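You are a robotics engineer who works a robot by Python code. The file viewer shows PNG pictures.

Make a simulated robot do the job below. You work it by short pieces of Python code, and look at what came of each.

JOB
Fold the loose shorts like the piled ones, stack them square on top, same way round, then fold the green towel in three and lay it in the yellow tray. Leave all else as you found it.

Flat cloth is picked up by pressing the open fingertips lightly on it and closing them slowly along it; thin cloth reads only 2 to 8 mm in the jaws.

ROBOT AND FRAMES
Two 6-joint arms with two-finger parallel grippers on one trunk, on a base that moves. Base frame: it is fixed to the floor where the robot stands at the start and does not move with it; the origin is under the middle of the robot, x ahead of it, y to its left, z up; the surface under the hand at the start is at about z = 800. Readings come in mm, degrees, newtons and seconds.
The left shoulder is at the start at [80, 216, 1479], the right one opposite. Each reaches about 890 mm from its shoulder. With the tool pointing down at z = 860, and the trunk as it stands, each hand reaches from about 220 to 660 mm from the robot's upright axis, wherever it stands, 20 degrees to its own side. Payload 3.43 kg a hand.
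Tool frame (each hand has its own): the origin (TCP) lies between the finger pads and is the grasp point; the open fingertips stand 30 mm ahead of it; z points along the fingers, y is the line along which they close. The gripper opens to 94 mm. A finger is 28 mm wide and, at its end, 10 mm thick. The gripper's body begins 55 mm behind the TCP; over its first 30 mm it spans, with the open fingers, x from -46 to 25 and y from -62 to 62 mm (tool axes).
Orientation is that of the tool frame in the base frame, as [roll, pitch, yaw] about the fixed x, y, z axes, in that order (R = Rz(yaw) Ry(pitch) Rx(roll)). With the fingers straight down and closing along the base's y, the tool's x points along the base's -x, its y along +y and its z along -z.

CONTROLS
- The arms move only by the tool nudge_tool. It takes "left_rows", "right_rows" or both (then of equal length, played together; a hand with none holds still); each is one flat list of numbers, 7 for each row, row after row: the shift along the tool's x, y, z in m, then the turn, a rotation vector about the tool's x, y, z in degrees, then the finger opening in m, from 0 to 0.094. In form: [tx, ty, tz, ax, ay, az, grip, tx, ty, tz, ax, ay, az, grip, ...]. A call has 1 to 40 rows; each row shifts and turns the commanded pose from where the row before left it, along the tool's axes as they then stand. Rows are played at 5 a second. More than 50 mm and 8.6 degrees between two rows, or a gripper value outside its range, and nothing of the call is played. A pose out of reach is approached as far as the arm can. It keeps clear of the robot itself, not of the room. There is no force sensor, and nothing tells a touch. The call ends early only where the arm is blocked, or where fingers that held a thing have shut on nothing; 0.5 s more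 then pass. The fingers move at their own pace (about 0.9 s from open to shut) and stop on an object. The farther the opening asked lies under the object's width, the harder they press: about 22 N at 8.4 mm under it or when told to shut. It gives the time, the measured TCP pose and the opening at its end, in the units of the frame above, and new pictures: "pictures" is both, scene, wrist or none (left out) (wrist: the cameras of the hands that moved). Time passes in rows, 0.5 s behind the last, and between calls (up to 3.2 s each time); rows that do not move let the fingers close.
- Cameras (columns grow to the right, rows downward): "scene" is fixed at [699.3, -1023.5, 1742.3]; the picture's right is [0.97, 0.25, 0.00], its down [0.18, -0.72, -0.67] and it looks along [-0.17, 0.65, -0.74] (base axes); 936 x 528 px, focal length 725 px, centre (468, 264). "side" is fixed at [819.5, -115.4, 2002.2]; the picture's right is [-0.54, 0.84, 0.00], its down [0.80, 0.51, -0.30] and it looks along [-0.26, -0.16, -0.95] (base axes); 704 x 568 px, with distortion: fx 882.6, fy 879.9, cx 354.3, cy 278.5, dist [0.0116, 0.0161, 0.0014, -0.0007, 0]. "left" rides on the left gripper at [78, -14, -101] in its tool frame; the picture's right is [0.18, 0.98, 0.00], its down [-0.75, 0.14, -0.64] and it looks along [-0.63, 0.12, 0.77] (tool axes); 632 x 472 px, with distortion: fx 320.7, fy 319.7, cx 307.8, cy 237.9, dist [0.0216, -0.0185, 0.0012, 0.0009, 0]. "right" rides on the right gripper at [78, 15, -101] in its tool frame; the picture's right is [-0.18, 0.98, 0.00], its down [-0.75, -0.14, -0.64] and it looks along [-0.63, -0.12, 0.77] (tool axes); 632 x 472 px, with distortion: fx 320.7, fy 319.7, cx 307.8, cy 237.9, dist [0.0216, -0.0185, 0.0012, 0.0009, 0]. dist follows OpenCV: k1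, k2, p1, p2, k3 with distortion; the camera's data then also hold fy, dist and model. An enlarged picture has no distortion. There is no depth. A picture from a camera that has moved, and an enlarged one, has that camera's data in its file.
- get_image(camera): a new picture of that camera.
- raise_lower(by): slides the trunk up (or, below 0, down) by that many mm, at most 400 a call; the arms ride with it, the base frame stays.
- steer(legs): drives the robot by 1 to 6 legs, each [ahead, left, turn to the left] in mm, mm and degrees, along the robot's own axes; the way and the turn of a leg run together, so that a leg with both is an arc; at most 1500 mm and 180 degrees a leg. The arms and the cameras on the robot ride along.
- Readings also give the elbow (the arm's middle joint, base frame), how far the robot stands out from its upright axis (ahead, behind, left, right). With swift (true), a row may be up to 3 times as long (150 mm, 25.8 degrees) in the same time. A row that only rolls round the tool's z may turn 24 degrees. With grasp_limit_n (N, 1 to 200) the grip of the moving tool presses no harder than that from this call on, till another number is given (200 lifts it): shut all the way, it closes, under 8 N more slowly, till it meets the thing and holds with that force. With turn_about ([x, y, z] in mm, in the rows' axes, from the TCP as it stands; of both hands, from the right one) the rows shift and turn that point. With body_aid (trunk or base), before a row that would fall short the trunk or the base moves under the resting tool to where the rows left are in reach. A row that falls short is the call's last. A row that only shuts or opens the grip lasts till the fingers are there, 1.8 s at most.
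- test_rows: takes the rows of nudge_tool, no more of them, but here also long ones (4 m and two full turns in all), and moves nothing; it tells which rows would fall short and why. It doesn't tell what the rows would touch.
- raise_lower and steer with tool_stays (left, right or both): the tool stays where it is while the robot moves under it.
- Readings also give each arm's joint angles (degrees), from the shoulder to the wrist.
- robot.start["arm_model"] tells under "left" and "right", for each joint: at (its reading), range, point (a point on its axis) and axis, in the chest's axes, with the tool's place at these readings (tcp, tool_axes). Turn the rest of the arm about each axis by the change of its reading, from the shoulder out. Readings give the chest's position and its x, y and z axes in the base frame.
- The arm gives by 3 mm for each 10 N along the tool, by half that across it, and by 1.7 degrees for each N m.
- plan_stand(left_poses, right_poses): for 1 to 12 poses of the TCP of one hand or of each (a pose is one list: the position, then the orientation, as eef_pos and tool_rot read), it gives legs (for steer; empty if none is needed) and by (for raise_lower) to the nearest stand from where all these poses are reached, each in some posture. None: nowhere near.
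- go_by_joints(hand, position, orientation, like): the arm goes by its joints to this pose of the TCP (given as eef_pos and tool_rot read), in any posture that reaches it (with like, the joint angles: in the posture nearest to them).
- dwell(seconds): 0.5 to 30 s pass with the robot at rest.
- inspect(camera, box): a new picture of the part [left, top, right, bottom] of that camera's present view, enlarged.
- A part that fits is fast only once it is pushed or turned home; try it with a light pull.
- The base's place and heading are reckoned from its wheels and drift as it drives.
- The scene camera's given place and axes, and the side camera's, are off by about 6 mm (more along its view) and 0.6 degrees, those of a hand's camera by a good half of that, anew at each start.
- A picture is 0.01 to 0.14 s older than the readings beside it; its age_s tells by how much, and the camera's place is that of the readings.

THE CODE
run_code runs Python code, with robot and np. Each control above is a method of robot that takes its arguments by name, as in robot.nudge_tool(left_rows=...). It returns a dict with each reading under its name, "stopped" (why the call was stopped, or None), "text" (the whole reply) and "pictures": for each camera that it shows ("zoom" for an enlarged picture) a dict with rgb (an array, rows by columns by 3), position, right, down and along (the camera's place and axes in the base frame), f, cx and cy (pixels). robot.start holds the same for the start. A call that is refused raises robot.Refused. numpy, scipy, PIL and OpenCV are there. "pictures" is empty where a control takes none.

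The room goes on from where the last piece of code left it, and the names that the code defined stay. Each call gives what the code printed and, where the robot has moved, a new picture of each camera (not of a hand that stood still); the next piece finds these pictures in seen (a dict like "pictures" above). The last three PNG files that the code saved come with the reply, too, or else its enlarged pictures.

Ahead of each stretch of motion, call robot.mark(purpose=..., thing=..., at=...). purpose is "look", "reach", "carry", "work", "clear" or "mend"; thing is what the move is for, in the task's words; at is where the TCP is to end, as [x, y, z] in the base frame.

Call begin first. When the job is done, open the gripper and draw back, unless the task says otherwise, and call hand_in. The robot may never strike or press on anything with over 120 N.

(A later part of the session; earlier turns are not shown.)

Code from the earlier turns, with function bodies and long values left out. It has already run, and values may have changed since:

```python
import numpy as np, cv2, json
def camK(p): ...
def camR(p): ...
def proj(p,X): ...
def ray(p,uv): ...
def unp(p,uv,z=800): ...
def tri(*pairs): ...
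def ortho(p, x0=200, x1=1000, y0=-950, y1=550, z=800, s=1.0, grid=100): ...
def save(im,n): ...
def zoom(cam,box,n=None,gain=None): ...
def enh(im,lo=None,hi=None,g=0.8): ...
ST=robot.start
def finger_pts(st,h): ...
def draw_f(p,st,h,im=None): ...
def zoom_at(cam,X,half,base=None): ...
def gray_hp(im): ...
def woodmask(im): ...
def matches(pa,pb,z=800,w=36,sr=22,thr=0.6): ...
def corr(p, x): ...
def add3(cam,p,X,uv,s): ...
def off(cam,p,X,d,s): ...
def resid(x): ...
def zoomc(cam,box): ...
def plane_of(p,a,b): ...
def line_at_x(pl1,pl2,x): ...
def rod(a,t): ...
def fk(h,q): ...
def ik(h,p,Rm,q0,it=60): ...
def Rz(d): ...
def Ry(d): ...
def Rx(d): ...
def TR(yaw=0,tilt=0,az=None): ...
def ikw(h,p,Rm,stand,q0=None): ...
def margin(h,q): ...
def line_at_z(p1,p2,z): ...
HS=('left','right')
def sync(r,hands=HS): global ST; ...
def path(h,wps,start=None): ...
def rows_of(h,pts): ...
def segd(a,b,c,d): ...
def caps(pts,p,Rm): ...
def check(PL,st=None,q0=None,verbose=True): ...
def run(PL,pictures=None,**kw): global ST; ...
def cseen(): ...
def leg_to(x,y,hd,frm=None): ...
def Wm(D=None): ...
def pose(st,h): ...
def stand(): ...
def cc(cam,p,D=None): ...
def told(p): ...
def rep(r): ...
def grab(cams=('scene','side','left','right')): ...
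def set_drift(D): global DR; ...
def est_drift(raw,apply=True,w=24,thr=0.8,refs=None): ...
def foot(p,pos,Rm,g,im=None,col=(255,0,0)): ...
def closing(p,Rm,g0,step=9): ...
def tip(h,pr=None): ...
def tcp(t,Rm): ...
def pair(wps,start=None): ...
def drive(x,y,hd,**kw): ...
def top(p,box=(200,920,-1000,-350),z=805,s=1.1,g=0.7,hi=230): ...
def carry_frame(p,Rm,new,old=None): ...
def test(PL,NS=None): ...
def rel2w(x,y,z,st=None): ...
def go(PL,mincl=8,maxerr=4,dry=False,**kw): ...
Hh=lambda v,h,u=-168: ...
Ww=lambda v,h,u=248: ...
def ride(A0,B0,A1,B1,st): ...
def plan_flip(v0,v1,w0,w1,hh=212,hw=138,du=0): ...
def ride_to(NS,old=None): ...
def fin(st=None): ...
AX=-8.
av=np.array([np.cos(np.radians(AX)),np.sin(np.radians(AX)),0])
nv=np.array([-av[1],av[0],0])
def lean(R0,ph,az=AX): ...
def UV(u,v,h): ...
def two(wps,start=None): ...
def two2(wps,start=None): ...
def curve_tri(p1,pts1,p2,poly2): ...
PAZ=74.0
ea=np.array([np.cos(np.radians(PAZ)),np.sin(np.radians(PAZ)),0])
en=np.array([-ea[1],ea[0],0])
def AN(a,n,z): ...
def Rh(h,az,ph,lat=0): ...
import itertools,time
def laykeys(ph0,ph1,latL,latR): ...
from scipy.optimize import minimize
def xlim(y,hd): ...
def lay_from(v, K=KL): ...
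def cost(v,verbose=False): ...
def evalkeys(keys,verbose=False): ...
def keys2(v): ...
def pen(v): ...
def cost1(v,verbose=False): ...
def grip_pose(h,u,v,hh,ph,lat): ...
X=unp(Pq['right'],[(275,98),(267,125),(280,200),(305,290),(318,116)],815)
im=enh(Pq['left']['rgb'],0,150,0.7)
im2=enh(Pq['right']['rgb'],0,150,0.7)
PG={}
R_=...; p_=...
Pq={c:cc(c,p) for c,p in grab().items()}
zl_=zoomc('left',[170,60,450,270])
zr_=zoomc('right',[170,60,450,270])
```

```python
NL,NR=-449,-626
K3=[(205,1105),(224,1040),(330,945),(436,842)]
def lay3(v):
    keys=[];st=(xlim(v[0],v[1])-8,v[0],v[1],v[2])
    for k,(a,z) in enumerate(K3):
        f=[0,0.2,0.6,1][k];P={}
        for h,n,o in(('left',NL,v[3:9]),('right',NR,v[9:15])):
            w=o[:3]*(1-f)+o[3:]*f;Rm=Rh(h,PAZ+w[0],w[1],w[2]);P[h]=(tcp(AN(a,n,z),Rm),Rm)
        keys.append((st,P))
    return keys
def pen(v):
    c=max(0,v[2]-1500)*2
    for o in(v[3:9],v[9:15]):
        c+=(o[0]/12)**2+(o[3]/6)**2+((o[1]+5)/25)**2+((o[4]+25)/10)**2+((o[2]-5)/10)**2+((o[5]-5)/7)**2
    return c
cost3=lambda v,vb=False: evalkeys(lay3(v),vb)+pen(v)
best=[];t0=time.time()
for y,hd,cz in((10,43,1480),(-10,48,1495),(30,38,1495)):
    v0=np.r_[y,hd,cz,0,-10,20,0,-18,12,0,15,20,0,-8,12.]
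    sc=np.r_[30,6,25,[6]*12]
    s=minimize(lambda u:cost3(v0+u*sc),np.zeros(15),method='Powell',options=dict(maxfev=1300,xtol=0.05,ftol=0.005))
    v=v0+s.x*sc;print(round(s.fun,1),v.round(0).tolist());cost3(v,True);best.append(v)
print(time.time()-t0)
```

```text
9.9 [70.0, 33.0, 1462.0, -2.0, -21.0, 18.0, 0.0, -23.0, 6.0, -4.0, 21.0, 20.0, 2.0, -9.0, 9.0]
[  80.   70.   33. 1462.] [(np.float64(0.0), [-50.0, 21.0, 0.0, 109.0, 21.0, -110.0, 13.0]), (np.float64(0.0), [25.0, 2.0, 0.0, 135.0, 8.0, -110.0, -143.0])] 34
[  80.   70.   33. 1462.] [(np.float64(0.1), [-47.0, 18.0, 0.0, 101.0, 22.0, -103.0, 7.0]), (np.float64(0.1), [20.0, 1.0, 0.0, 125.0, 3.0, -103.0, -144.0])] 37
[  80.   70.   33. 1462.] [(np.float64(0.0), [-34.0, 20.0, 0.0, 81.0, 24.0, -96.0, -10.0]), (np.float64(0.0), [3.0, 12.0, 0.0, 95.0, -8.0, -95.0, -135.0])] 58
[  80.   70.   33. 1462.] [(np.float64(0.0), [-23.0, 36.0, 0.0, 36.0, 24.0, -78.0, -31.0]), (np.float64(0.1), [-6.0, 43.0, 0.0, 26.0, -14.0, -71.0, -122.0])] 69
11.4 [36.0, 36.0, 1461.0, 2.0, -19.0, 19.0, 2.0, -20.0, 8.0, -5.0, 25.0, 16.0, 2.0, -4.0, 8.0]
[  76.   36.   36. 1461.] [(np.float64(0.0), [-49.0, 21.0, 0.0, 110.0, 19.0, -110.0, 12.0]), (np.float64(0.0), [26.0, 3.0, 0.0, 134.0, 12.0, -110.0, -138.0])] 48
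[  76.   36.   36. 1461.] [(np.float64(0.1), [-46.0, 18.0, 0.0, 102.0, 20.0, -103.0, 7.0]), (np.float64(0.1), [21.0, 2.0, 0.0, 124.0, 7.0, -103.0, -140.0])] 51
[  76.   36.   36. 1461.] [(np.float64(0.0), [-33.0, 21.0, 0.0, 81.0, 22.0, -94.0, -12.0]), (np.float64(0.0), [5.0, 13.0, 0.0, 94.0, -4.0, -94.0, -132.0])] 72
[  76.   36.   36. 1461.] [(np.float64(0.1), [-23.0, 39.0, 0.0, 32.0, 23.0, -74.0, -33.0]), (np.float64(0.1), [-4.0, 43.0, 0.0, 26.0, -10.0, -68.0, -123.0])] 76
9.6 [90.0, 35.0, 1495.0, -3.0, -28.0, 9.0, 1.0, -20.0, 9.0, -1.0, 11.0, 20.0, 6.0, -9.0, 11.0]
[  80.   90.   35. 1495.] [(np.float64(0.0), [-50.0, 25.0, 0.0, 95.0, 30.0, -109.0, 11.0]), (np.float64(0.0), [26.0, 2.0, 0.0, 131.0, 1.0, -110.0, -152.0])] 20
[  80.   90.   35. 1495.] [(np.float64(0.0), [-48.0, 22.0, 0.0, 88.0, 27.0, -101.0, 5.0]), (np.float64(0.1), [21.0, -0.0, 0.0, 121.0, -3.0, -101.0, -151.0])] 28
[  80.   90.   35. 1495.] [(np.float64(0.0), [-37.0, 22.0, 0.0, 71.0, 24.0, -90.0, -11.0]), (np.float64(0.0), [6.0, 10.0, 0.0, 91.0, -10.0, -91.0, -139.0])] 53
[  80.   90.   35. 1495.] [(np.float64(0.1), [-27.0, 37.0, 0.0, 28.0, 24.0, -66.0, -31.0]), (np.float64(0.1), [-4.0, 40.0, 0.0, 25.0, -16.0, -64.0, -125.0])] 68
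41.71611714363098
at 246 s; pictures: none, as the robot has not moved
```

```python
K3=[(220,1045),(330,945),(436,842)]
def lay3(v):
    keys=[];st=(xlim(v[0],v[1])-8,v[0],v[1],v[2])
    for k,(a,z) in enumerate(K3):
        f=[0,0.5,1][k];P={}
        for h,n,o in(('left',NL,v[3:9]),('right',NR,v[9:15])):
            w=o[:3]*(1-f)+o[3:]*f;Rm=Rh(h,PAZ+w[0],w[1],w[2]);P[h]=(tcp(AN(a,n,z),Rm),Rm)
        keys.append((st,P))
    return keys
def pen(v):
    c=max(0,v[2]-1445)*2+((v[4]-v[10])/15)**2
    for o in(v[3:9],v[9:15]):
        c+=(o[0]/12)**2+(o[3]/6)**2+((o[1]+5)/25)**2+((o[4]+25)/10)**2+((o[2]-5)/10)**2+((o[5]-5)/7)**2
    return c
best=[];t0=time.time()
for y,hd,cz in((40,36,1440),(0,42,1440),(70,28,1440)):
    v0=np.r_[y,hd,cz,0,-5,15,0,-18,10,0,10,18,0,-8,10.]
    sc=np.r_[30,6,15,[6]*12]
    s=minimize(lambda u:cost3(v0+u*sc),np.zeros(15),method='Powell',options=dict(maxfev=1500,xtol=0.05,ftol=0.005))
    v=v0+s.x*sc;print(round(s.fun,1),v.round(0).tolist());cost3(v,True);best.append(v)
print(time.time()-t0)
```

```text
10.2 [43.0, 36.0, 1430.0, -2.0, -13.0, 16.0, 0.0, -23.0, 6.0, 0.0, 16.0, 17.0, 1.0, -10.0, 9.0]
[  77.   43.   36. 1430.] [(np.float64(0.0), [-50.0, 21.0, 0.0, 105.0, 14.0, -110.0, 5.0]), (np.float64(0.0), [21.0, 4.0, 0.0, 129.0, 4.0, -110.0, -144.0])] 28
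[  77.   43.   36. 1430.] [(np.float64(0.0), [-35.0, 22.0, 0.0, 85.0, 21.0, -101.0, -11.0]), (np.float64(0.0), [4.0, 15.0, 0.0, 97.0, -8.0, -101.0, -135.0])] 52
[  77.   43.   36. 1430.] [(np.float64(0.0), [-23.0, 38.0, 0.0, 38.0, 23.0, -83.0, -32.0]), (np.float64(0.1), [-6.0, 45.0, 0.0, 27.0, -13.0, -77.0, -121.0])] 71
10.7 [23.0, 39.0, 1437.0, -4.0, -12.0, 15.0, 1.0, -20.0, 8.0, 1.0, 15.0, 16.0, 2.0, -9.0, 9.0]
[  72.   23.   39. 1437.] [(np.float64(0.0), [-50.0, 23.0, 0.0, 101.0, 15.0, -110.0, -1.0]), (np.float64(0.0), [23.0, 4.0, 0.0, 127.0, 5.0, -110.0, -144.0])] 32
[  72.   23.   39. 1437.] [(np.float64(0.0), [-36.0, 24.0, 0.0, 80.0, 19.0, -98.0, -15.0]), (np.float64(0.0), [6.0, 15.0, 0.0, 96.0, -7.0, -100.0, -134.0])] 55
[  72.   23.   39. 1437.] [(np.float64(0.1), [-25.0, 41.0, 0.0, 31.0, 22.0, -76.0, -34.0]), (np.float64(0.1), [-3.0, 45.0, 0.0, 26.0, -13.0, -74.0, -120.0])] 75
10.9 [74.0, 28.0, 1442.0, -4.0, -12.0, 21.0, 0.0, -26.0, 5.0, 2.0, 11.0, 18.0, 2.0, -9.0, 9.0]
[  88.   74.   28. 1442.] [(np.float64(0.0), [-49.0, 14.0, 0.0, 113.0, 12.0, -105.0, 9.0]), (np.float64(0.0), [12.0, 5.0, 0.0, 125.0, 0.0, -110.0, -148.0])] 20
[  88.   74.   28. 1442.] [(np.float64(0.0), [-31.0, 14.0, 0.0, 93.0, 22.0, -99.0, -8.0]), (np.float64(0.0), [-3.0, 15.0, 0.0, 94.0, -9.0, -99.0, -137.0])] 52
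[  88.   74.   28. 1442.] [(np.float64(0.0), [-17.0, 28.0, 0.0, 52.0, 25.0, -88.0, -28.0]), (np.float64(0.1), [-12.0, 45.0, 0.0, 26.0, -13.0, -73.0, -122.0])] 67
22.834879875183105
at 246 s; pictures: none, as the robot has not moved
```

```python
robot.mark(purpose='carry',thing='folded shorts to the pile',at=told(AN(436,NL,872)))
r=robot.raise_lower(by=175);sync(r);rep(r)
Pq={c:cc(c,p) for c,p in grab().items()}
zs=zoomc('side',[60,40,330,280]);save(enh(zs['rgb'],0,200,0.7),'a.png')
save(np.hstack([enh(Pq['left']['rgb'],0,170,.7),enh(Pq['right']['rgb'],0,170,.7)]),'b.png')
```

```text
t 249.2 stopped None stand [ -92.7 -558.3   -8.2 1503.8]
  left [ 521.  -525.1 1011.3] [-168.7, 4.8, 83.8] gap 13.3 q [-7.9, 37.4, 0.0, 54.6, 6.5, -102.3, -80.9] err [0. 0. 0.]
  right [ 498.8 -700.6 1010.1] [167.9, -4.6, -96.1] gap 12.2 q [-17.2, 44.8, 0.0, 40.6, -1.0, -98.2, -73.4] err [0. 0. 0.]
at 250 s; pictures: scene, right, left, side, a.png, b.png
```

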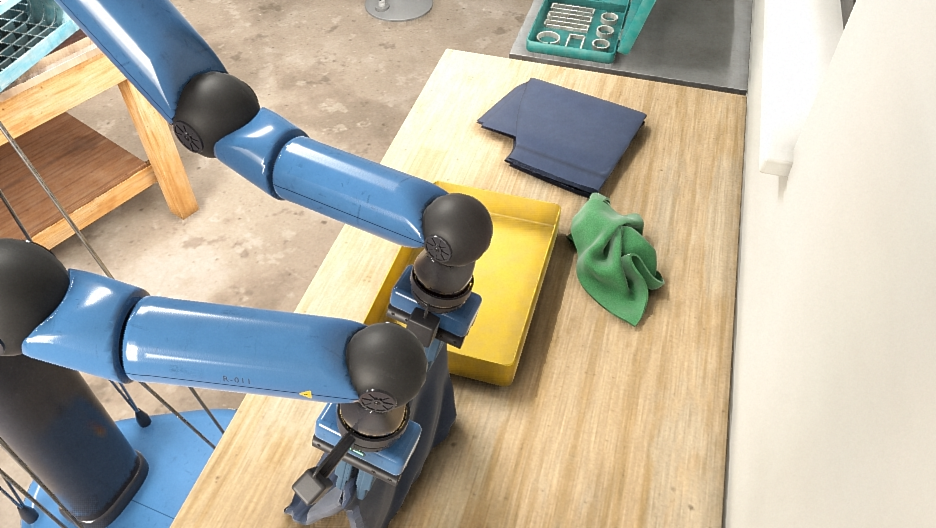

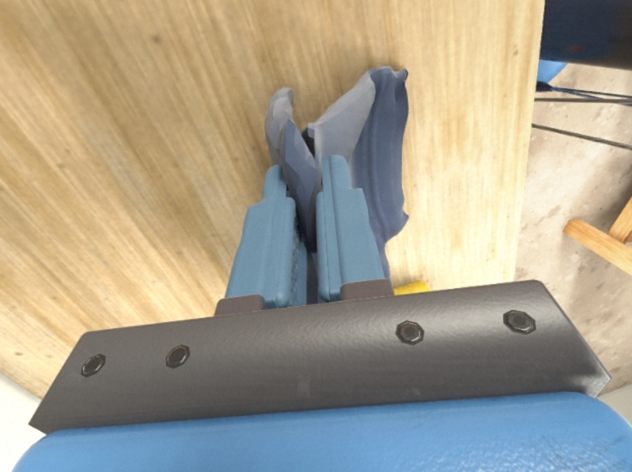

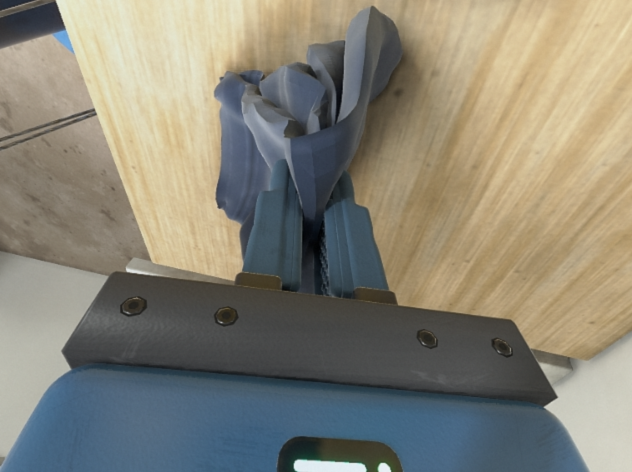

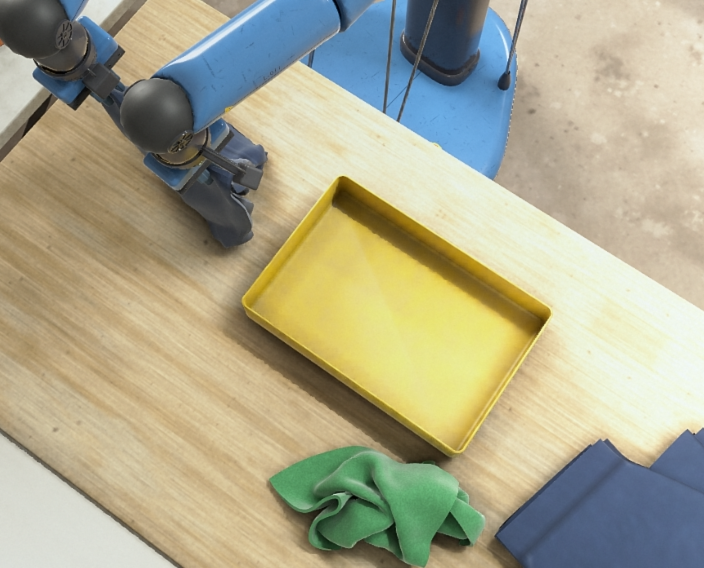

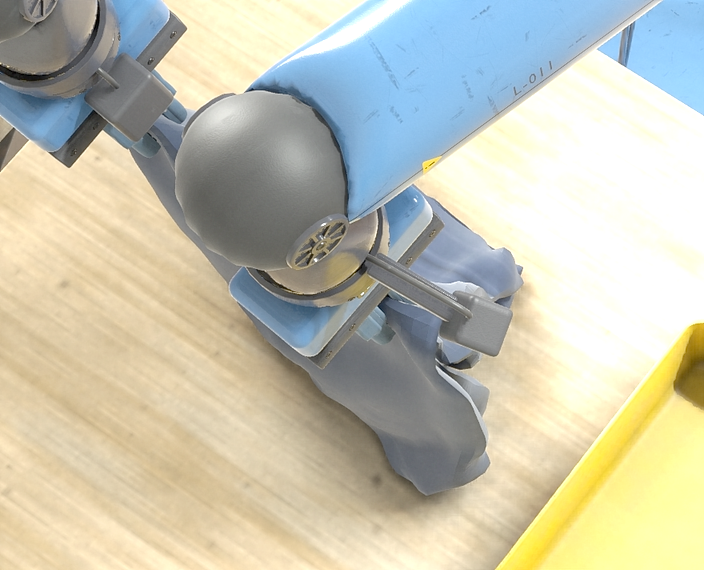

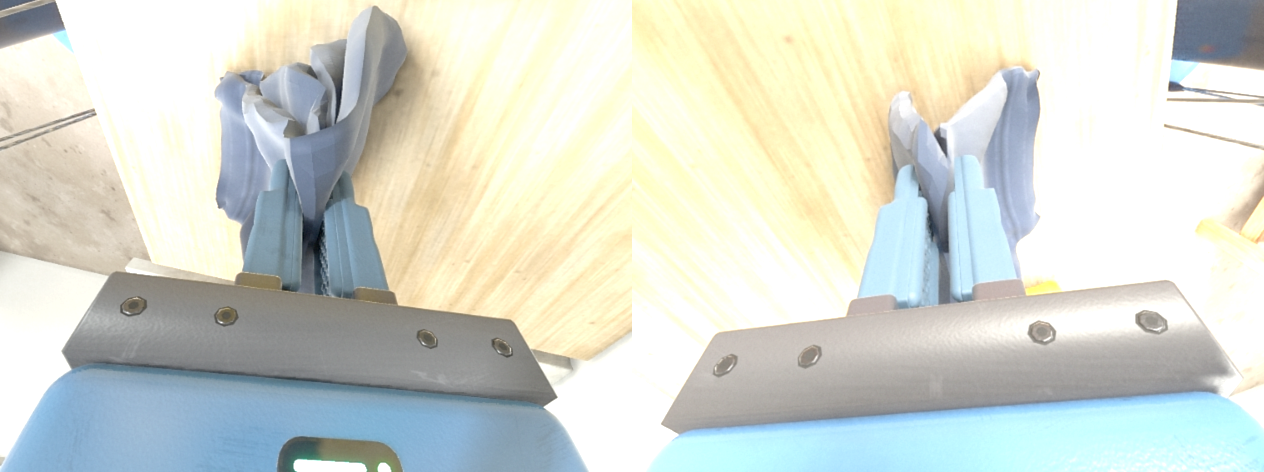

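```python
NSP=(79,55,33,stand()[3])
RLs,RRs=Rh('left',PAZ-2,-12,18),Rh('right',PAZ,14,18)
cl_,cr_=carry_frame(AN(212,NL,1112),RLs,NSP),carry_frame(AN(212,NR,1112),RRs,NSP)
d=cl_[0]-cr_[0];az1=np.degrees(np.arctan2(d[1],d[0]));cen=(cl_[0]+cr_[0])/2
c0=(tip('left')+tip('right'))/2;sp0=np.linalg.norm(tip('left')-tip('right'));print(c0,sp0,cen,az1)
PL=pair([(5,c0+[-30,-5,85],83,sp0,Rh('left',AX,3,7),Rh('right',AX,6,7)),
         (12,[(c0[0]+cen[0])/2+10,(c0[1]+cen[1])/2,1105],(82+az1)/2,sp0,Rh('left',AX+20,0,15),Rh('right',AX+20,14,14)),
         (20,cen,az1,sp0,cl_[1],cr_[1])])
go(PL,dry=True)
print(leg_to(*NSP[:3]))
```

```text
[ 503.52252055 -614.47047653  981.42286225] 176.82877922240215 [ 280.94050346 -884.62303414 1112.        ] 122.79773318522328
left {'err': 8.3, 'mar': 0.0, 'low': 1115.7, 'dq': 9.9, 'step': 34.2, 'rot': 3.8, 'at': 8.0, 'ext': 58.4} [-51.0, 19.0, 0.0, 108.0, 12.0, -108.0, 7.0]
right {'err': 0.1, 'mar': 1.8, 'low': 1089.9, 'dq': 12.2, 'step': 26.0, 'rot': 4.8, 'at': 1.0, 'ext': 46.6} [18.0, 4.0, 0.0, 128.0, 2.0, -109.0, -146.0]
arm-arm clearance 20 at row 19
TEST: left hand would fall short: row 8 (row 8: joint 5 at its end (1 is at the shoulder); short by 13.0 mm and 2.0 degrees; no clear posture reaches the last pose from here; it does with the base 141.0 mm ahead and -141.0 to the left; with body_aid the robot looks for a place from which the rows are in reach)
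NOT RUN
[305.97603414801137, 574.4157057770166, 41.20226681477675]
at 252 s; pictures: scene, side
```

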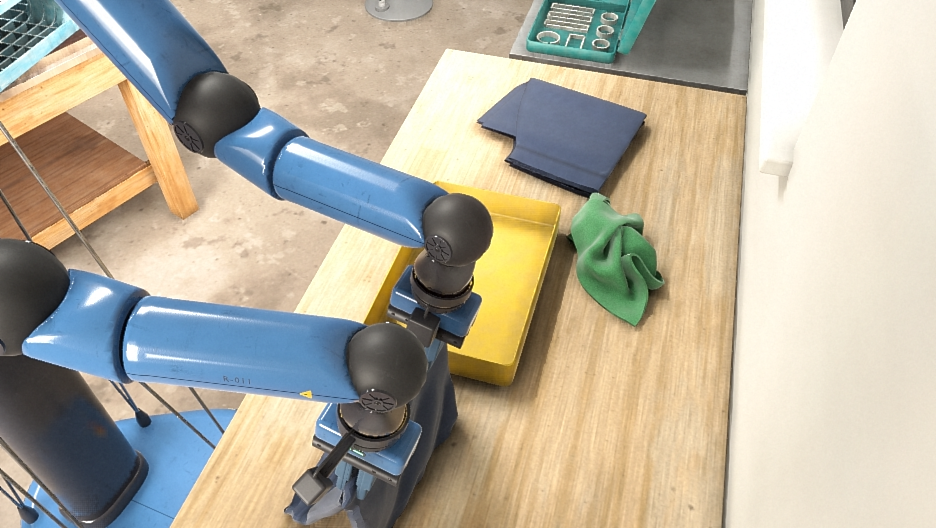

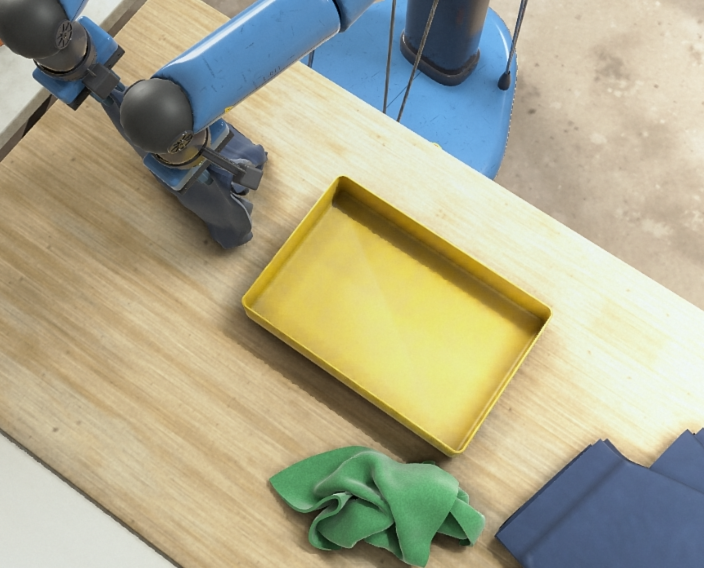

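```python
PL=pair([(5,c0+[-22,-5,80],83,sp0,Rh('left',AX,5,7),Rh('right',AX,6,7)),
         (12,[(c0[0]+cen[0])/2+30,(c0[1]+cen[1])/2,1098],(82+az1)/2,sp0,Rh('left',AX+20,4,16),Rh('right',AX+20,13,14)),
         (20,cen,az1,sp0,cl_[1],cr_[1])])
r=go(PL)
if r:
    Pq={c:cc(c,p) for c,p in grab().items()}
    save(np.hstack([enh(Pq['left']['rgb'],0,170,.7),enh(Pq['right']['rgb'],0,170,.7)]),'b.png')
```

```text
left {'err': 0.1, 'mar': 3.1, 'low': 1116.4, 'dq': 9.8, 'step': 36.4, 'rot': 4.3, 'at': 19.0, 'ext': 58.4} [-51.0, 19.0, 0.0, 108.0, 12.0, -108.0, 7.0]
right {'err': 0.1, 'mar': 3.8, 'low': 1089.9, 'dq': 11.6, 'step': 28.2, 'rot': 4.8, 'at': 1.0, 'ext': 46.2} [18.0, 4.0, 0.0, 128.0, 2.0, -109.0, -146.0]
arm-arm clearance 20 at row 19
t 256.2 stopped None stand [ -93.5 -558.7   -8.2 1503.9]
  left [ 233.  -800.6 1140.2] [-167.5, 17.6, 125.6] gap 11.6 q [-51.2, 18.7, 0.0, 107.7, 11.8, -107.6, 7.4] err [-0.4 -1.3  0.3]
  right [ 317.9 -955.1 1141.9] [-165.5, -17.8, -60.3] gap 11.6 q [18.1, 4.0, 0.0, 128.3, 2.1, -109.5, -146.1] err [-0.1 -0.2  2.2]
at 257 s; pictures: scene, right, left, side, b.png
```

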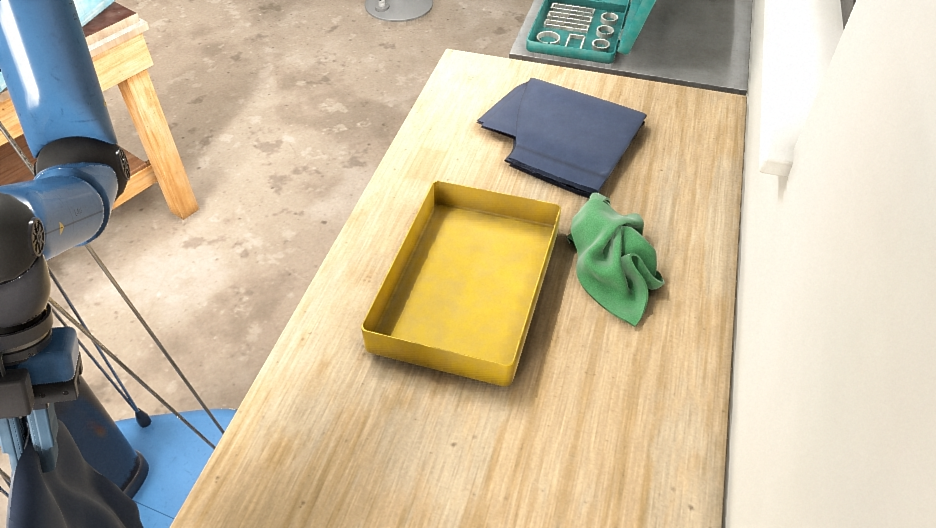

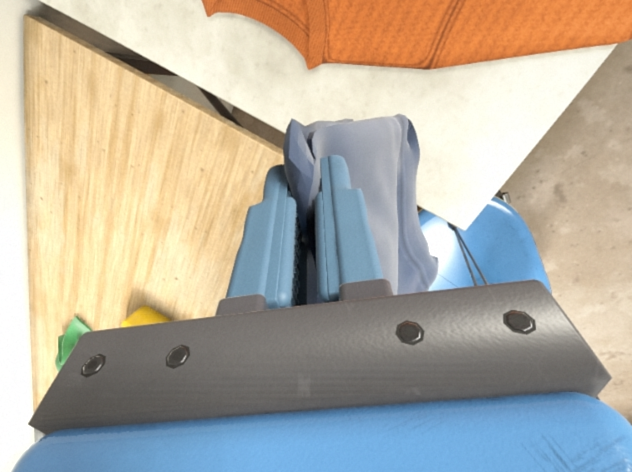

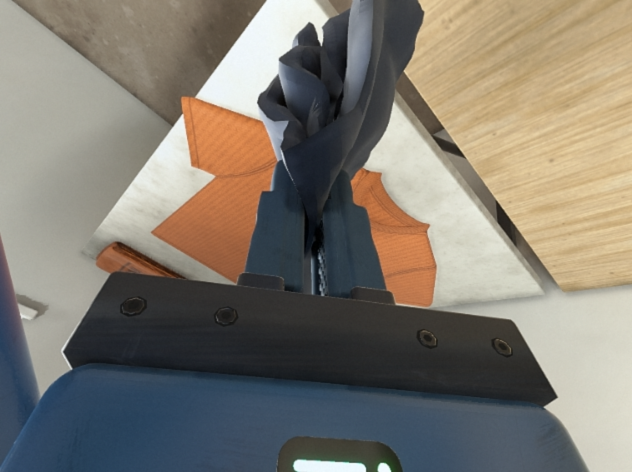

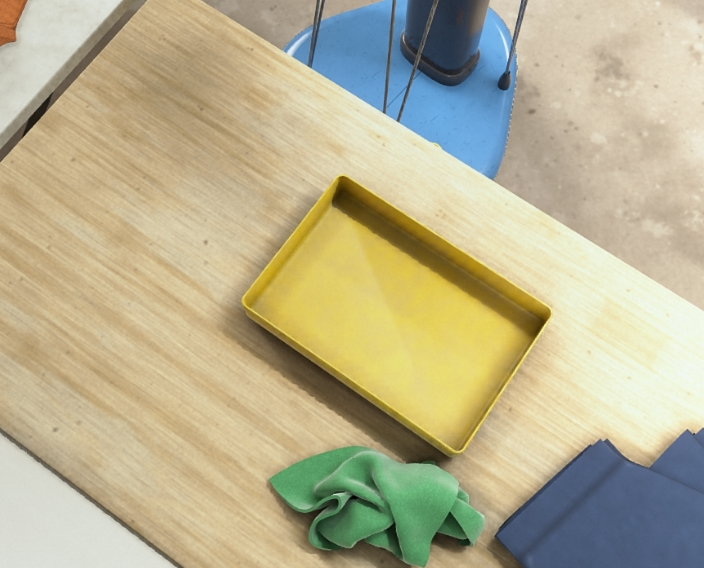

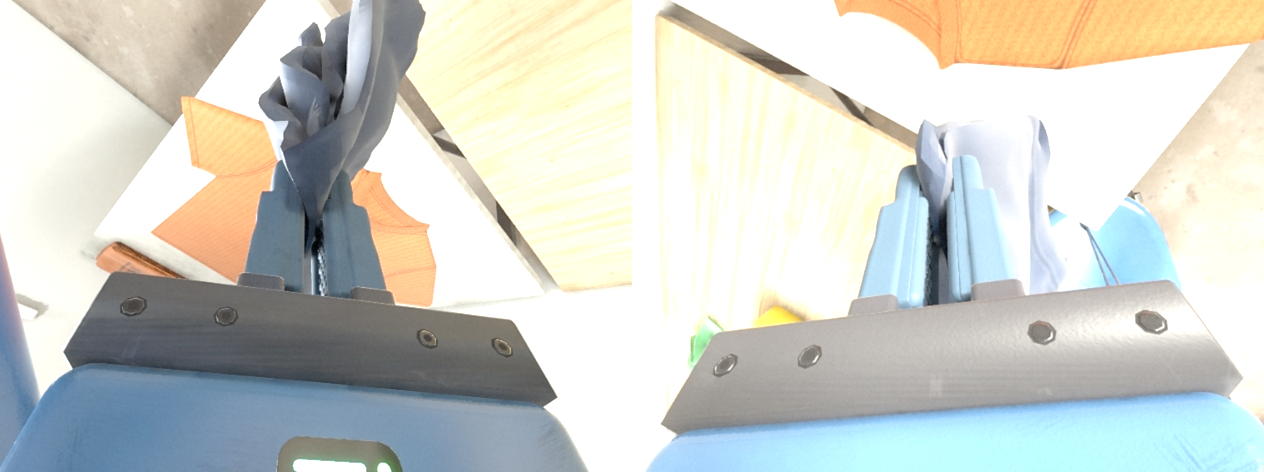

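```python
S2,C2=cc('side',robot.get_image(camera='side')['pictures']['side']),cc('scene',robot.get_image(camera='scene')['pictures']['scene'])
tws=zoomc('side',[260,420,500,568]);twc=zoomc('scene',[540,180,700,335]);pcz=zoomc('scene',[465,65,665,205])
r=drive(*NSP[:3])
raw=grab();est_drift(raw,apply=False,w=16,refs=(S2,C2))
Pq={c:cc(c,p) for c,p in raw.items()}
for h in HS: print(h,tip(h)@ea,tip(h)@en,tip(h)[2])
```

```text
t 261.8 stopped None stand [  86.8   30.6   32.8 1503.9]
  left [ 491.7   63.  1140.2] [-167.7, 17.6, 166.5] gap 11.6 q [-51.1, 18.7, 0.0, 107.7, 11.8, -107.7, 7.3] err [0. 0. 0.]
  right [ 657.3    2.8 1141.5] [-165.5, -17.6, -19.5] gap 11.2 q [17.9, 4.1, 0.0, 128.1, 2.0, -109.6, -145.8] err [0. 0. 0.]
matches 425 centre [ 799. -141.] shift [-0.61 -0.32 -0.53] median resid 0.43 {'right': array([3.7, 2.2]), 'left': array([-2.6, -0.3])}
left 189.9684024944898 -464.27484777630497 1112.2606782931973
right 190.68151567660072 -640.4170339562411 1113.8151211243749
at 262 s; pictures: scene, right, left, side, 406_zoom.png, 407_zoom.png, 408_zoom.png
```

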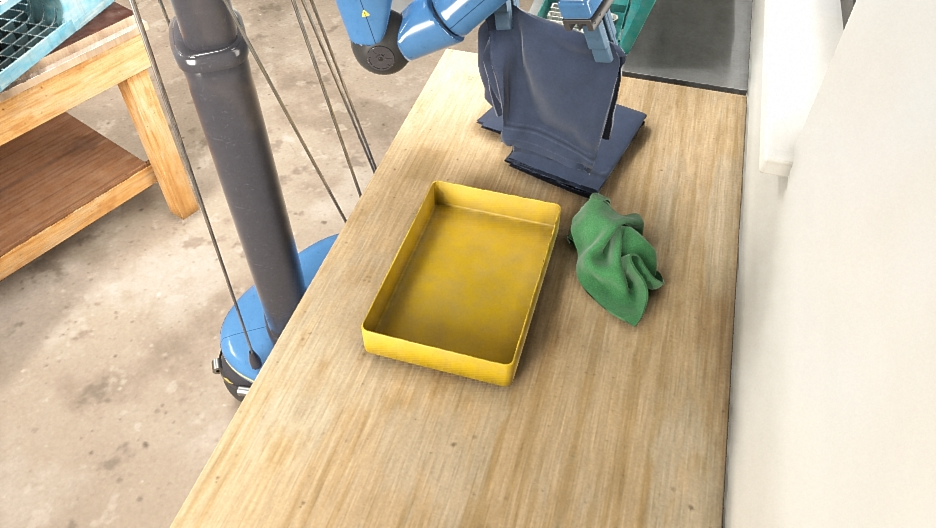

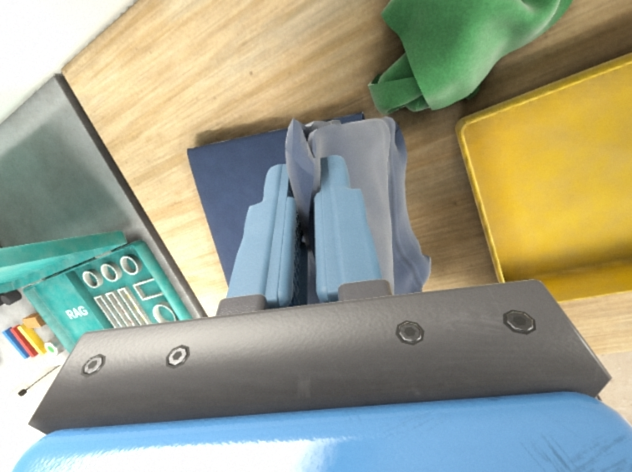

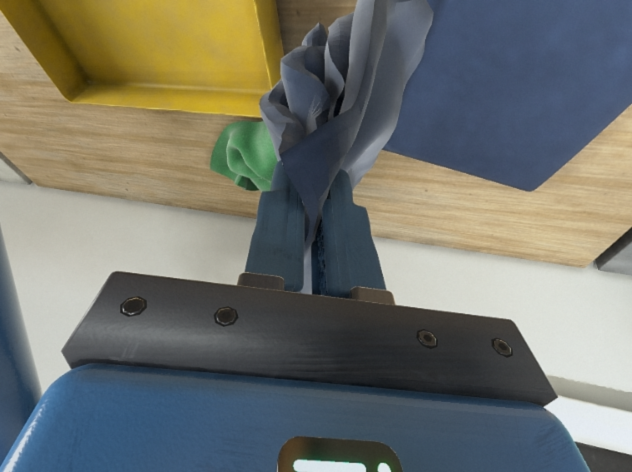

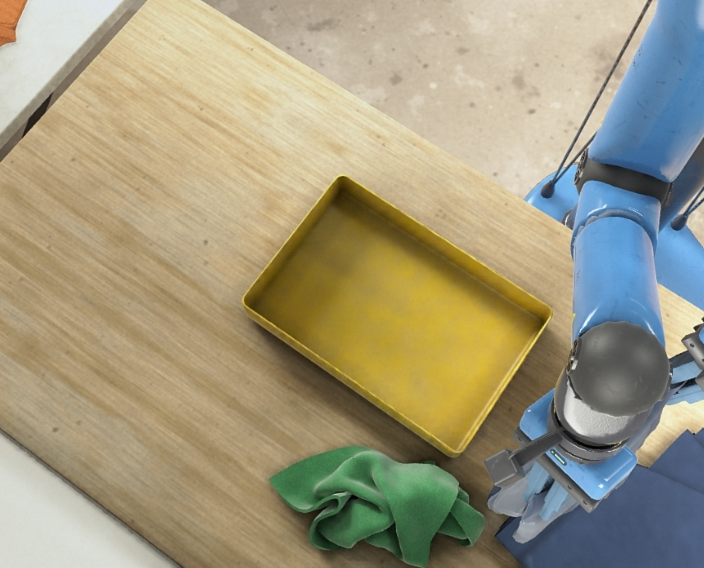

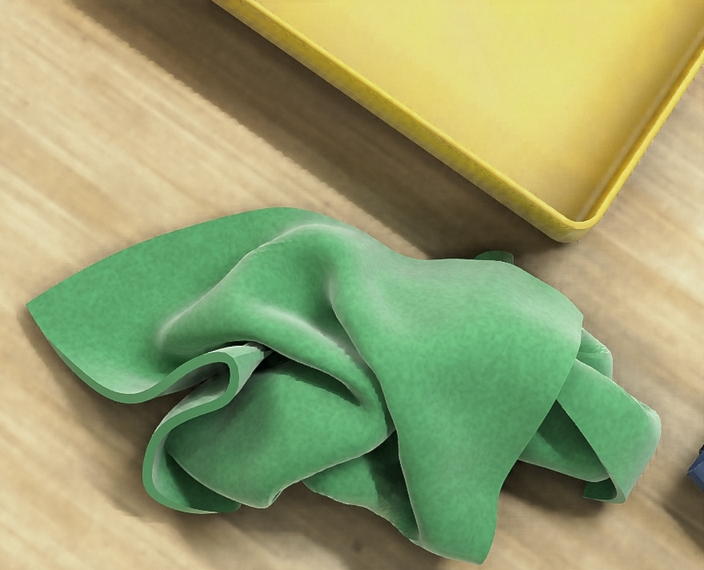

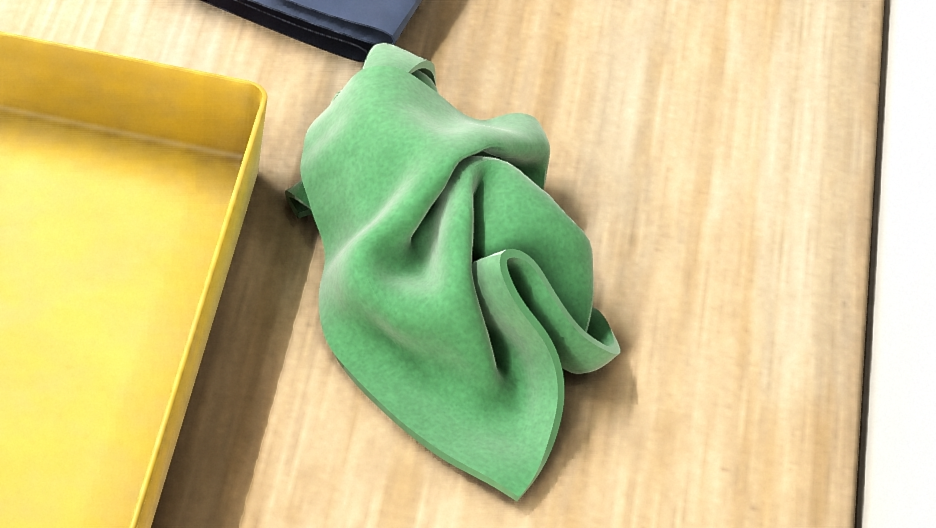

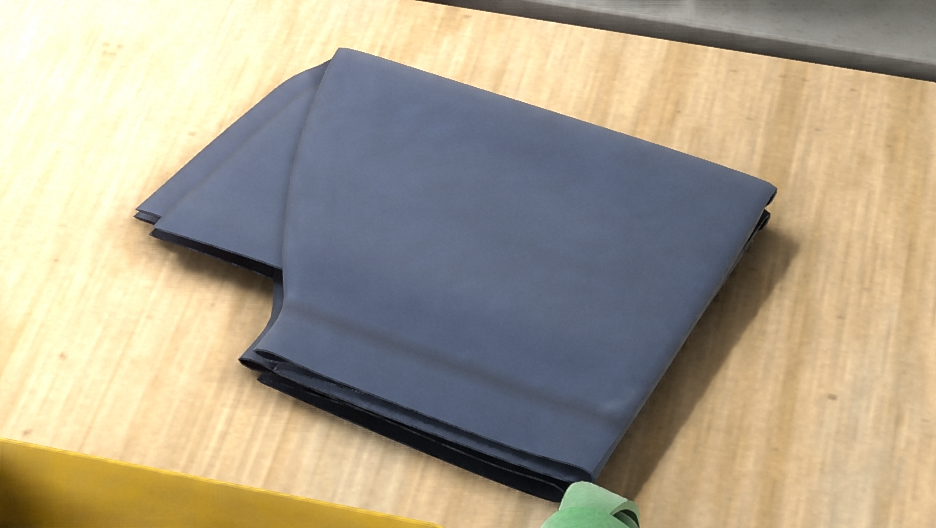

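```python
print(r['text'][:400])
est_drift(raw,apply=True,w=16,refs=(S2,C2));sync(ST)
Pq={c:cc(c,p) for c,p in raw.items()}
for h in HS: print(h,tip(h)@ea,tip(h)@en,tip(h)[2])
print(stand())
for c,uv in(('left',(532,192)),('right',(188,149)),('right',(363,113))):
    X=unp(Pq[c],uv,820);print(c,X.round(),(X@ea).round(),(X@en).round())
zc=zoomc('scene',[450,0,680,200]);save(enh(zc['rgb'],0,170,.7),'a.png')
zr_=zoomc('right',[250,95,500,300]);save(enh(zr_['rgb'],0,220,.8),'b.png')
zl_=zoomc('left',[220,0,480,200]);save(enh(zl_['rgb'],0,170,.7),'c.png')
```

```text
time_s: 261.8
left_eef_pos: [480.3, 76.3, 1140.2]
left_tool_rot: [-167.7, 17.6, 166.5]
left_finger_gap: 11.6
left_joint angles: [-51.1, 18.7, 0.0, 107.7, 11.8, -107.7, 7.3]
left_elbow: [166.0, 218.0, 1173.0]
right_eef_pos: [647.0, 19.1, 1141.5]
right_tool_rot: [-165.5, -17.6, -19.5]
right_finger_gap: 11.2
right_joint angles: [17.9, 4.1, 0.0, 128.1, 2.0, -109.6, -145.8]
right_elbow: [322.0, -78.0, 
matches 425 centre [ 799. -141.] shift [-0.61 -0.32 -0.53] median resid 0.43 {'right': array([3.7, 2.2]), 'left': array([-2.6, -0.3])}
DR [10.76  2.52 -1.58]
left 192.669556612367 -464.76786057364956 1112.2606782931973
right 191.74745489187532 -640.9090766790088 1113.8151211243749
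(np.float64(87.83303641857151), np.float64(36.909722025494496), np.float64(32.25185860793804), np.float64(1503.9))
left [770. 284. 820.] 485.0 -662.0
right [759. 280. 820.] 479.0 -652.0
right [689.  19. 820.] 208.0 -657.0
at 266 s; pictures: a.png, b.png, c.png
```

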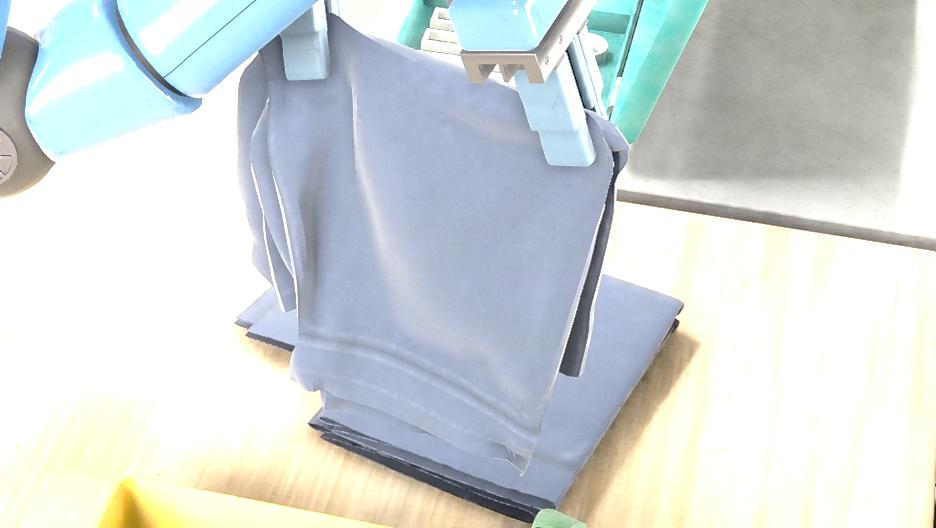

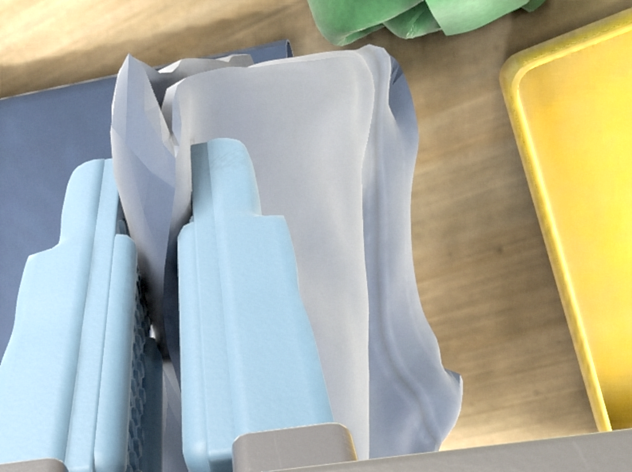

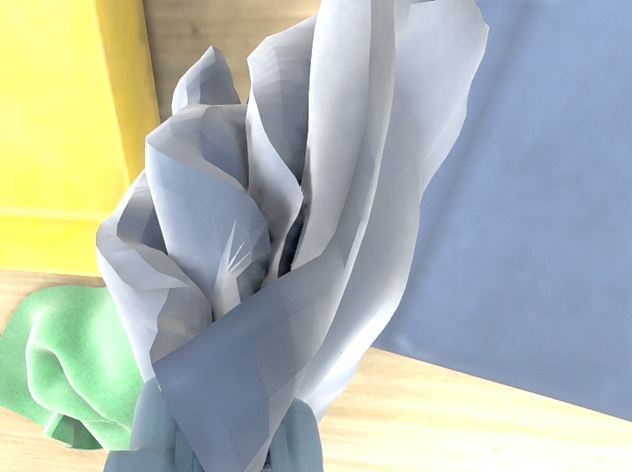

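```python
def an(X): X=np.array(X);return (X@ea).round(),(X@en).round(),X[...,2].round()
for nm,a,b in(('waist L',(zc,(291,377)),(zr_,(461,376))),('waist R',(zc,(523,474)),(zr_,(392,57))),('waist R2',(zc,(530,455)),(zr_,(375,46))),('hem inner',(zc,(583,376)),(zr_,(252,58))),('fold corner',(zc,(630,145)),(zr_,(129,54))),('inner waist L',(zc,(322,412)),(zl_,(212,46)))):
    X,e=tri(a,b);print(nm,X,e,an(X))
for h in HS: print(h,proj(zc,[tip(h)]))
print(an(unp(pcz,[(778,188),(340,48),(595,475),(253,350),(150,235),(133,215)],820)))
```

```text
waist L [508.8  -9.1 921. ] [8.5, 8.5] (np.float64(131.0), np.float64(-492.0), np.float64(921.0))
waist R [664.6 -30.2 892.4] [1.8, 1.8] (np.float64(154.0), np.float64(-647.0), np.float64(892.0))
waist R2 [669.8 -25.9 905.7] [1.0, 1.0] (np.float64(160.0), np.float64(-651.0), np.float64(906.0))
hem inner [691.3  16.3 944.1] [2.3, 2.3] (np.float64(206.0), np.float64(-660.0), np.float64(944.0))
fold corner [ 6.9680e+02 -8.0000e-01  1.1279e+03] [0.0, 0.0] (np.float64(191.0), np.float64(-670.0), np.float64(1128.0))
inner waist L [515.3  -1.7 890.2] [8.0, 8.0] (np.float64(140.0), np.float64(-496.0), np.float64(890.0))
left [[319.53400541  76.31205443]]
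right [[580.6123595  152.03004914]]
(array([488., 489., 217., 218., 276., 287.]), array([-652., -378., -657., -464., -369., -352.]), array([820., 820., 820., 820., 820., 820.]))
at 266 s; pictures: none, as the robot has not moved
```

```python
NL,NR=-451,-627
def pose_an(h,a,z,ph,lat,dn=0,dy=0):
    Rm=Rh(h,PAZ+dy,ph,lat);return tcp(AN(a,(NL if h=='left' else NR)+dn,z),Rm),Rm
P1_={'left':path('left',[(6,*pose_an('left',245,1061,-14,14),0)]),'right':path('right',[(6,*pose_an('right',245,1061,5,15),0)])}
res,cl,q=check(P1_)
s=stand()
for dz in(66,80):
  NS=(s[0],s[1],s[2],s[3]-dz);st={h:(P1_[h][-1][0]-[0,0,dz],P1_[h][-1][1],0) for h in HS}
  for phR,latR in((-8,9),(-12,12),(-15,14)):
    P2_={'left':path('left',[(4,*pose_an('left',305,945,-18,11),0),(8,*pose_an('left',362,895,-22,8),0),(11,*pose_an('left',405,862,-25,7),0),(15,*pose_an('left',438,846,-27,6),0)],st['left']),
     'right':path('right',[(4,*pose_an('right',305,945,-2,14),0),(8,*pose_an('right',362,895,-7,12),0),(11,*pose_an('right',405,862,phR,latR),0),(15,*pose_an('right',438,846,phR,latR),0)],st['right'])}
    print(dz,phR,latR);check(P2_,NS,q)
```

```text
left {'err': 0.0, 'mar': 7.6, 'low': 1109.6, 'dq': 1.9, 'step': 18.0, 'rot': 1.2, 'at': 0.0, 'ext': 102.8} [-43.0, 15.0, 0.0, 103.0, 15.0, -105.0, 2.0]
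right {'err': 0.1, 'mar': 5.7, 'low': 1090.5, 'dq': 3.4, 'step': 18.8, 'rot': 2.3, 'at': 0.0, 'ext': 114.4} [6.0, 8.0, 0.0, 114.0, -7.0, -107.0, -140.0]
arm-arm clearance 19 at row 0
66 -8 9
left {'err': 0.1, 'mar': 10.9, 'low': 1043.5, 'dq': 5.8, 'step': 26.2, 'rot': 1.6, 'at': 0.0, 'ext': 41.8} [-17.0, 35.0, 0.0, 42.0, 26.0, -87.0, -34.0]
right {'err': 0.2, 'mar': 8.0, 'low': 1029.8, 'dq': 8.9, 'step': 26.5, 'rot': 2.3, 'at': 14.0, 'ext': 17.9} [-10.0, 50.0, 0.0, 18.0, -13.0, -70.0, -117.0]
arm-arm clearance 29 at row 0
66 -12 12
left {'err': 0.1, 'mar': 10.9, 'low': 1043.5, 'dq': 5.8, 'step': 26.2, 'rot': 1.6, 'at': 0.0, 'ext': 41.8} [-17.0, 35.0, 0.0, 42.0, 26.0, -87.0, -34.0]
right {'err': 9.6, 'mar': 8.0, 'low': 1029.8, 'dq': 12.5, 'step': 26.5, 'rot': 2.3, 'at': 14.0, 'ext': 14.4} [-12.0, 51.0, 0.0, 14.0, -17.0, -71.0, -115.0]
arm-arm clearance 29 at row 0
66 -15 14
left {'err': 0.1, 'mar': 10.9, 'low': 1043.5, 'dq': 5.8, 'step': 26.2, 'rot': 1.6, 'at': 0.0, 'ext': 41.8} [-17.0, 35.0, 0.0, 42.0, 26.0, -87.0, -34.0]
right {'err': 19.7, 'mar': 0.0, 'low': 1029.8, 'dq': 25.6, 'step': 26.5, 'rot': 3.6, 'at': 14.0, 'ext': 2.0} [-13.0, 57.0, 0.0, 2.0, -21.0, -67.0, -111.0]
arm-arm clearance 29 at row 0
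80 -8 9
left {'err': 0.1, 'mar': 10.6, 'low': 1029.8, 'dq': 5.5, 'step': 23.6, 'rot': 1.6, 'at': 0.0, 'ext': 46.7} [-17.0, 34.0, 0.0, 47.0, 26.0, -90.0, -32.0]
right {'err': 0.2, 'mar': 7.7, 'low': 1016.0, 'dq': 8.0, 'step': 23.9, 'rot': 2.3, 'at': 0.0, 'ext': 29.9} [-10.0, 45.0, 0.0, 30.0, -12.0, -77.0, -119.0]
arm-arm clearance 28 at row 0
80 -12 12
left {'err': 0.1, 'mar': 10.6, 'low': 1029.8, 'dq': 5.5, 'step': 23.6, 'rot': 1.6, 'at': 0.0, 'ext': 46.7} [-17.0, 34.0, 0.0, 47.0, 26.0, -90.0, -32.0]
right {'err': 0.9, 'mar': 7.7, 'low': 1016.0, 'dq': 10.5, 'step': 23.9, 'rot': 2.3, 'at': 14.0, 'ext': 12.5} [-12.0, 53.0, 0.0, 12.0, -17.0, -71.0, -114.0]
arm-arm clearance 28 at row 0
80 -15 14
left {'err': 0.1, 'mar': 10.6, 'low': 1029.8, 'dq': 5.5, 'step': 23.6, 'rot': 1.6, 'at': 0.0, 'ext': 46.7} [-17.0, 34.0, 0.0, 47.0, 26.0, -90.0, -32.0]
right {'err': 29.1, 'mar': 0.0, 'low': 1016.0, 'dq': 21.0, 'step': 23.9, 'rot': 3.6, 'at': 14.0, 'ext': 2.0} [-13.0, 59.0, 0.0, 2.0, -21.0, -66.0, -111.0]
arm-arm clearance 28 at row 0
at 266 s; pictures: none, as the robot has not moved
```

```python
P1_={'left':path('left',[(5,*pose_an('left',243,1088,-13,16),0)]),'right':path('right',[(5,*pose_an('right',243,1088,9,17),0)])}
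r=go(P1_)
if r:
    r=robot.raise_lower(by=-90);sync(r);rep(r)
    Pq={c:cc(c,p) for c,p in grab().items()}
    zc=zoomc('scene',[450,30,680,215]);save(enh(zc['rgb'],0,170,.7),'a.png')
    zr_=zoomc('right',[200,60,500,300]);zl_=zoomc('left',[200,0,500,220])
    save(np.hstack([enh(zl_['rgb'],0,170,.7),enh(zr_['rgb'],0,220,.8)]),'b.png')
```

```text
left {'err': 0.1, 'mar': 7.4, 'low': 1110.6, 'dq': 2.1, 'step': 17.0, 'rot': 1.0, 'at': 0.0, 'ext': 107.2} [-44.0, 16.0, 0.0, 107.0, 14.0, -107.0, 4.0]
right {'err': 0.1, 'mar': 5.7, 'low': 1090.5, 'dq': 3.0, 'step': 17.9, 'rot': 1.5, 'at': 0.0, 'ext': 120.1} [8.0, 7.0, 0.0, 120.0, -5.0, -108.0, -140.0]
arm-arm clearance 19 at row 0
t 271.8 stopped None stand [  87.5   40.3   32.3 1503.9]
  left [ 494.   120.5 1116.7] [-166.5, 15.7, 168.9] gap 11.6 q [-44.1, 15.9, 0.0, 107.4, 14.3, -107.2, 3.5] err [-0.4  2.7  0.6]
  right [ 659.1   61.5 1116.6] [-170.5, -17.0, -17.0] gap 11.2 q [7.7, 6.7, 0.0, 120.4, -4.6, -108.1, -140.4] err [-0.9  2.6  0.3]
t 273.5 stopped None stand [  87.3   40.2   32.3 1414.1]
  left [ 493.9  119.7 1027.5] [-166.5, 15.6, 169.3] gap 11.6 q [-44.3, 16.0, 0.0, 107.4, 14.2, -107.3, 4.0] err [0. 0. 0.]
  right [ 659.3   61.7 1027.7] [-170.5, -17.0, -17.0] gap 11.2 q [7.6, 6.8, 0.0, 120.4, -4.7, -108.3, -140.4] err [0. 0. 0.]
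at 274 s; pictures: scene, right, left, side, a.png, b.png
```

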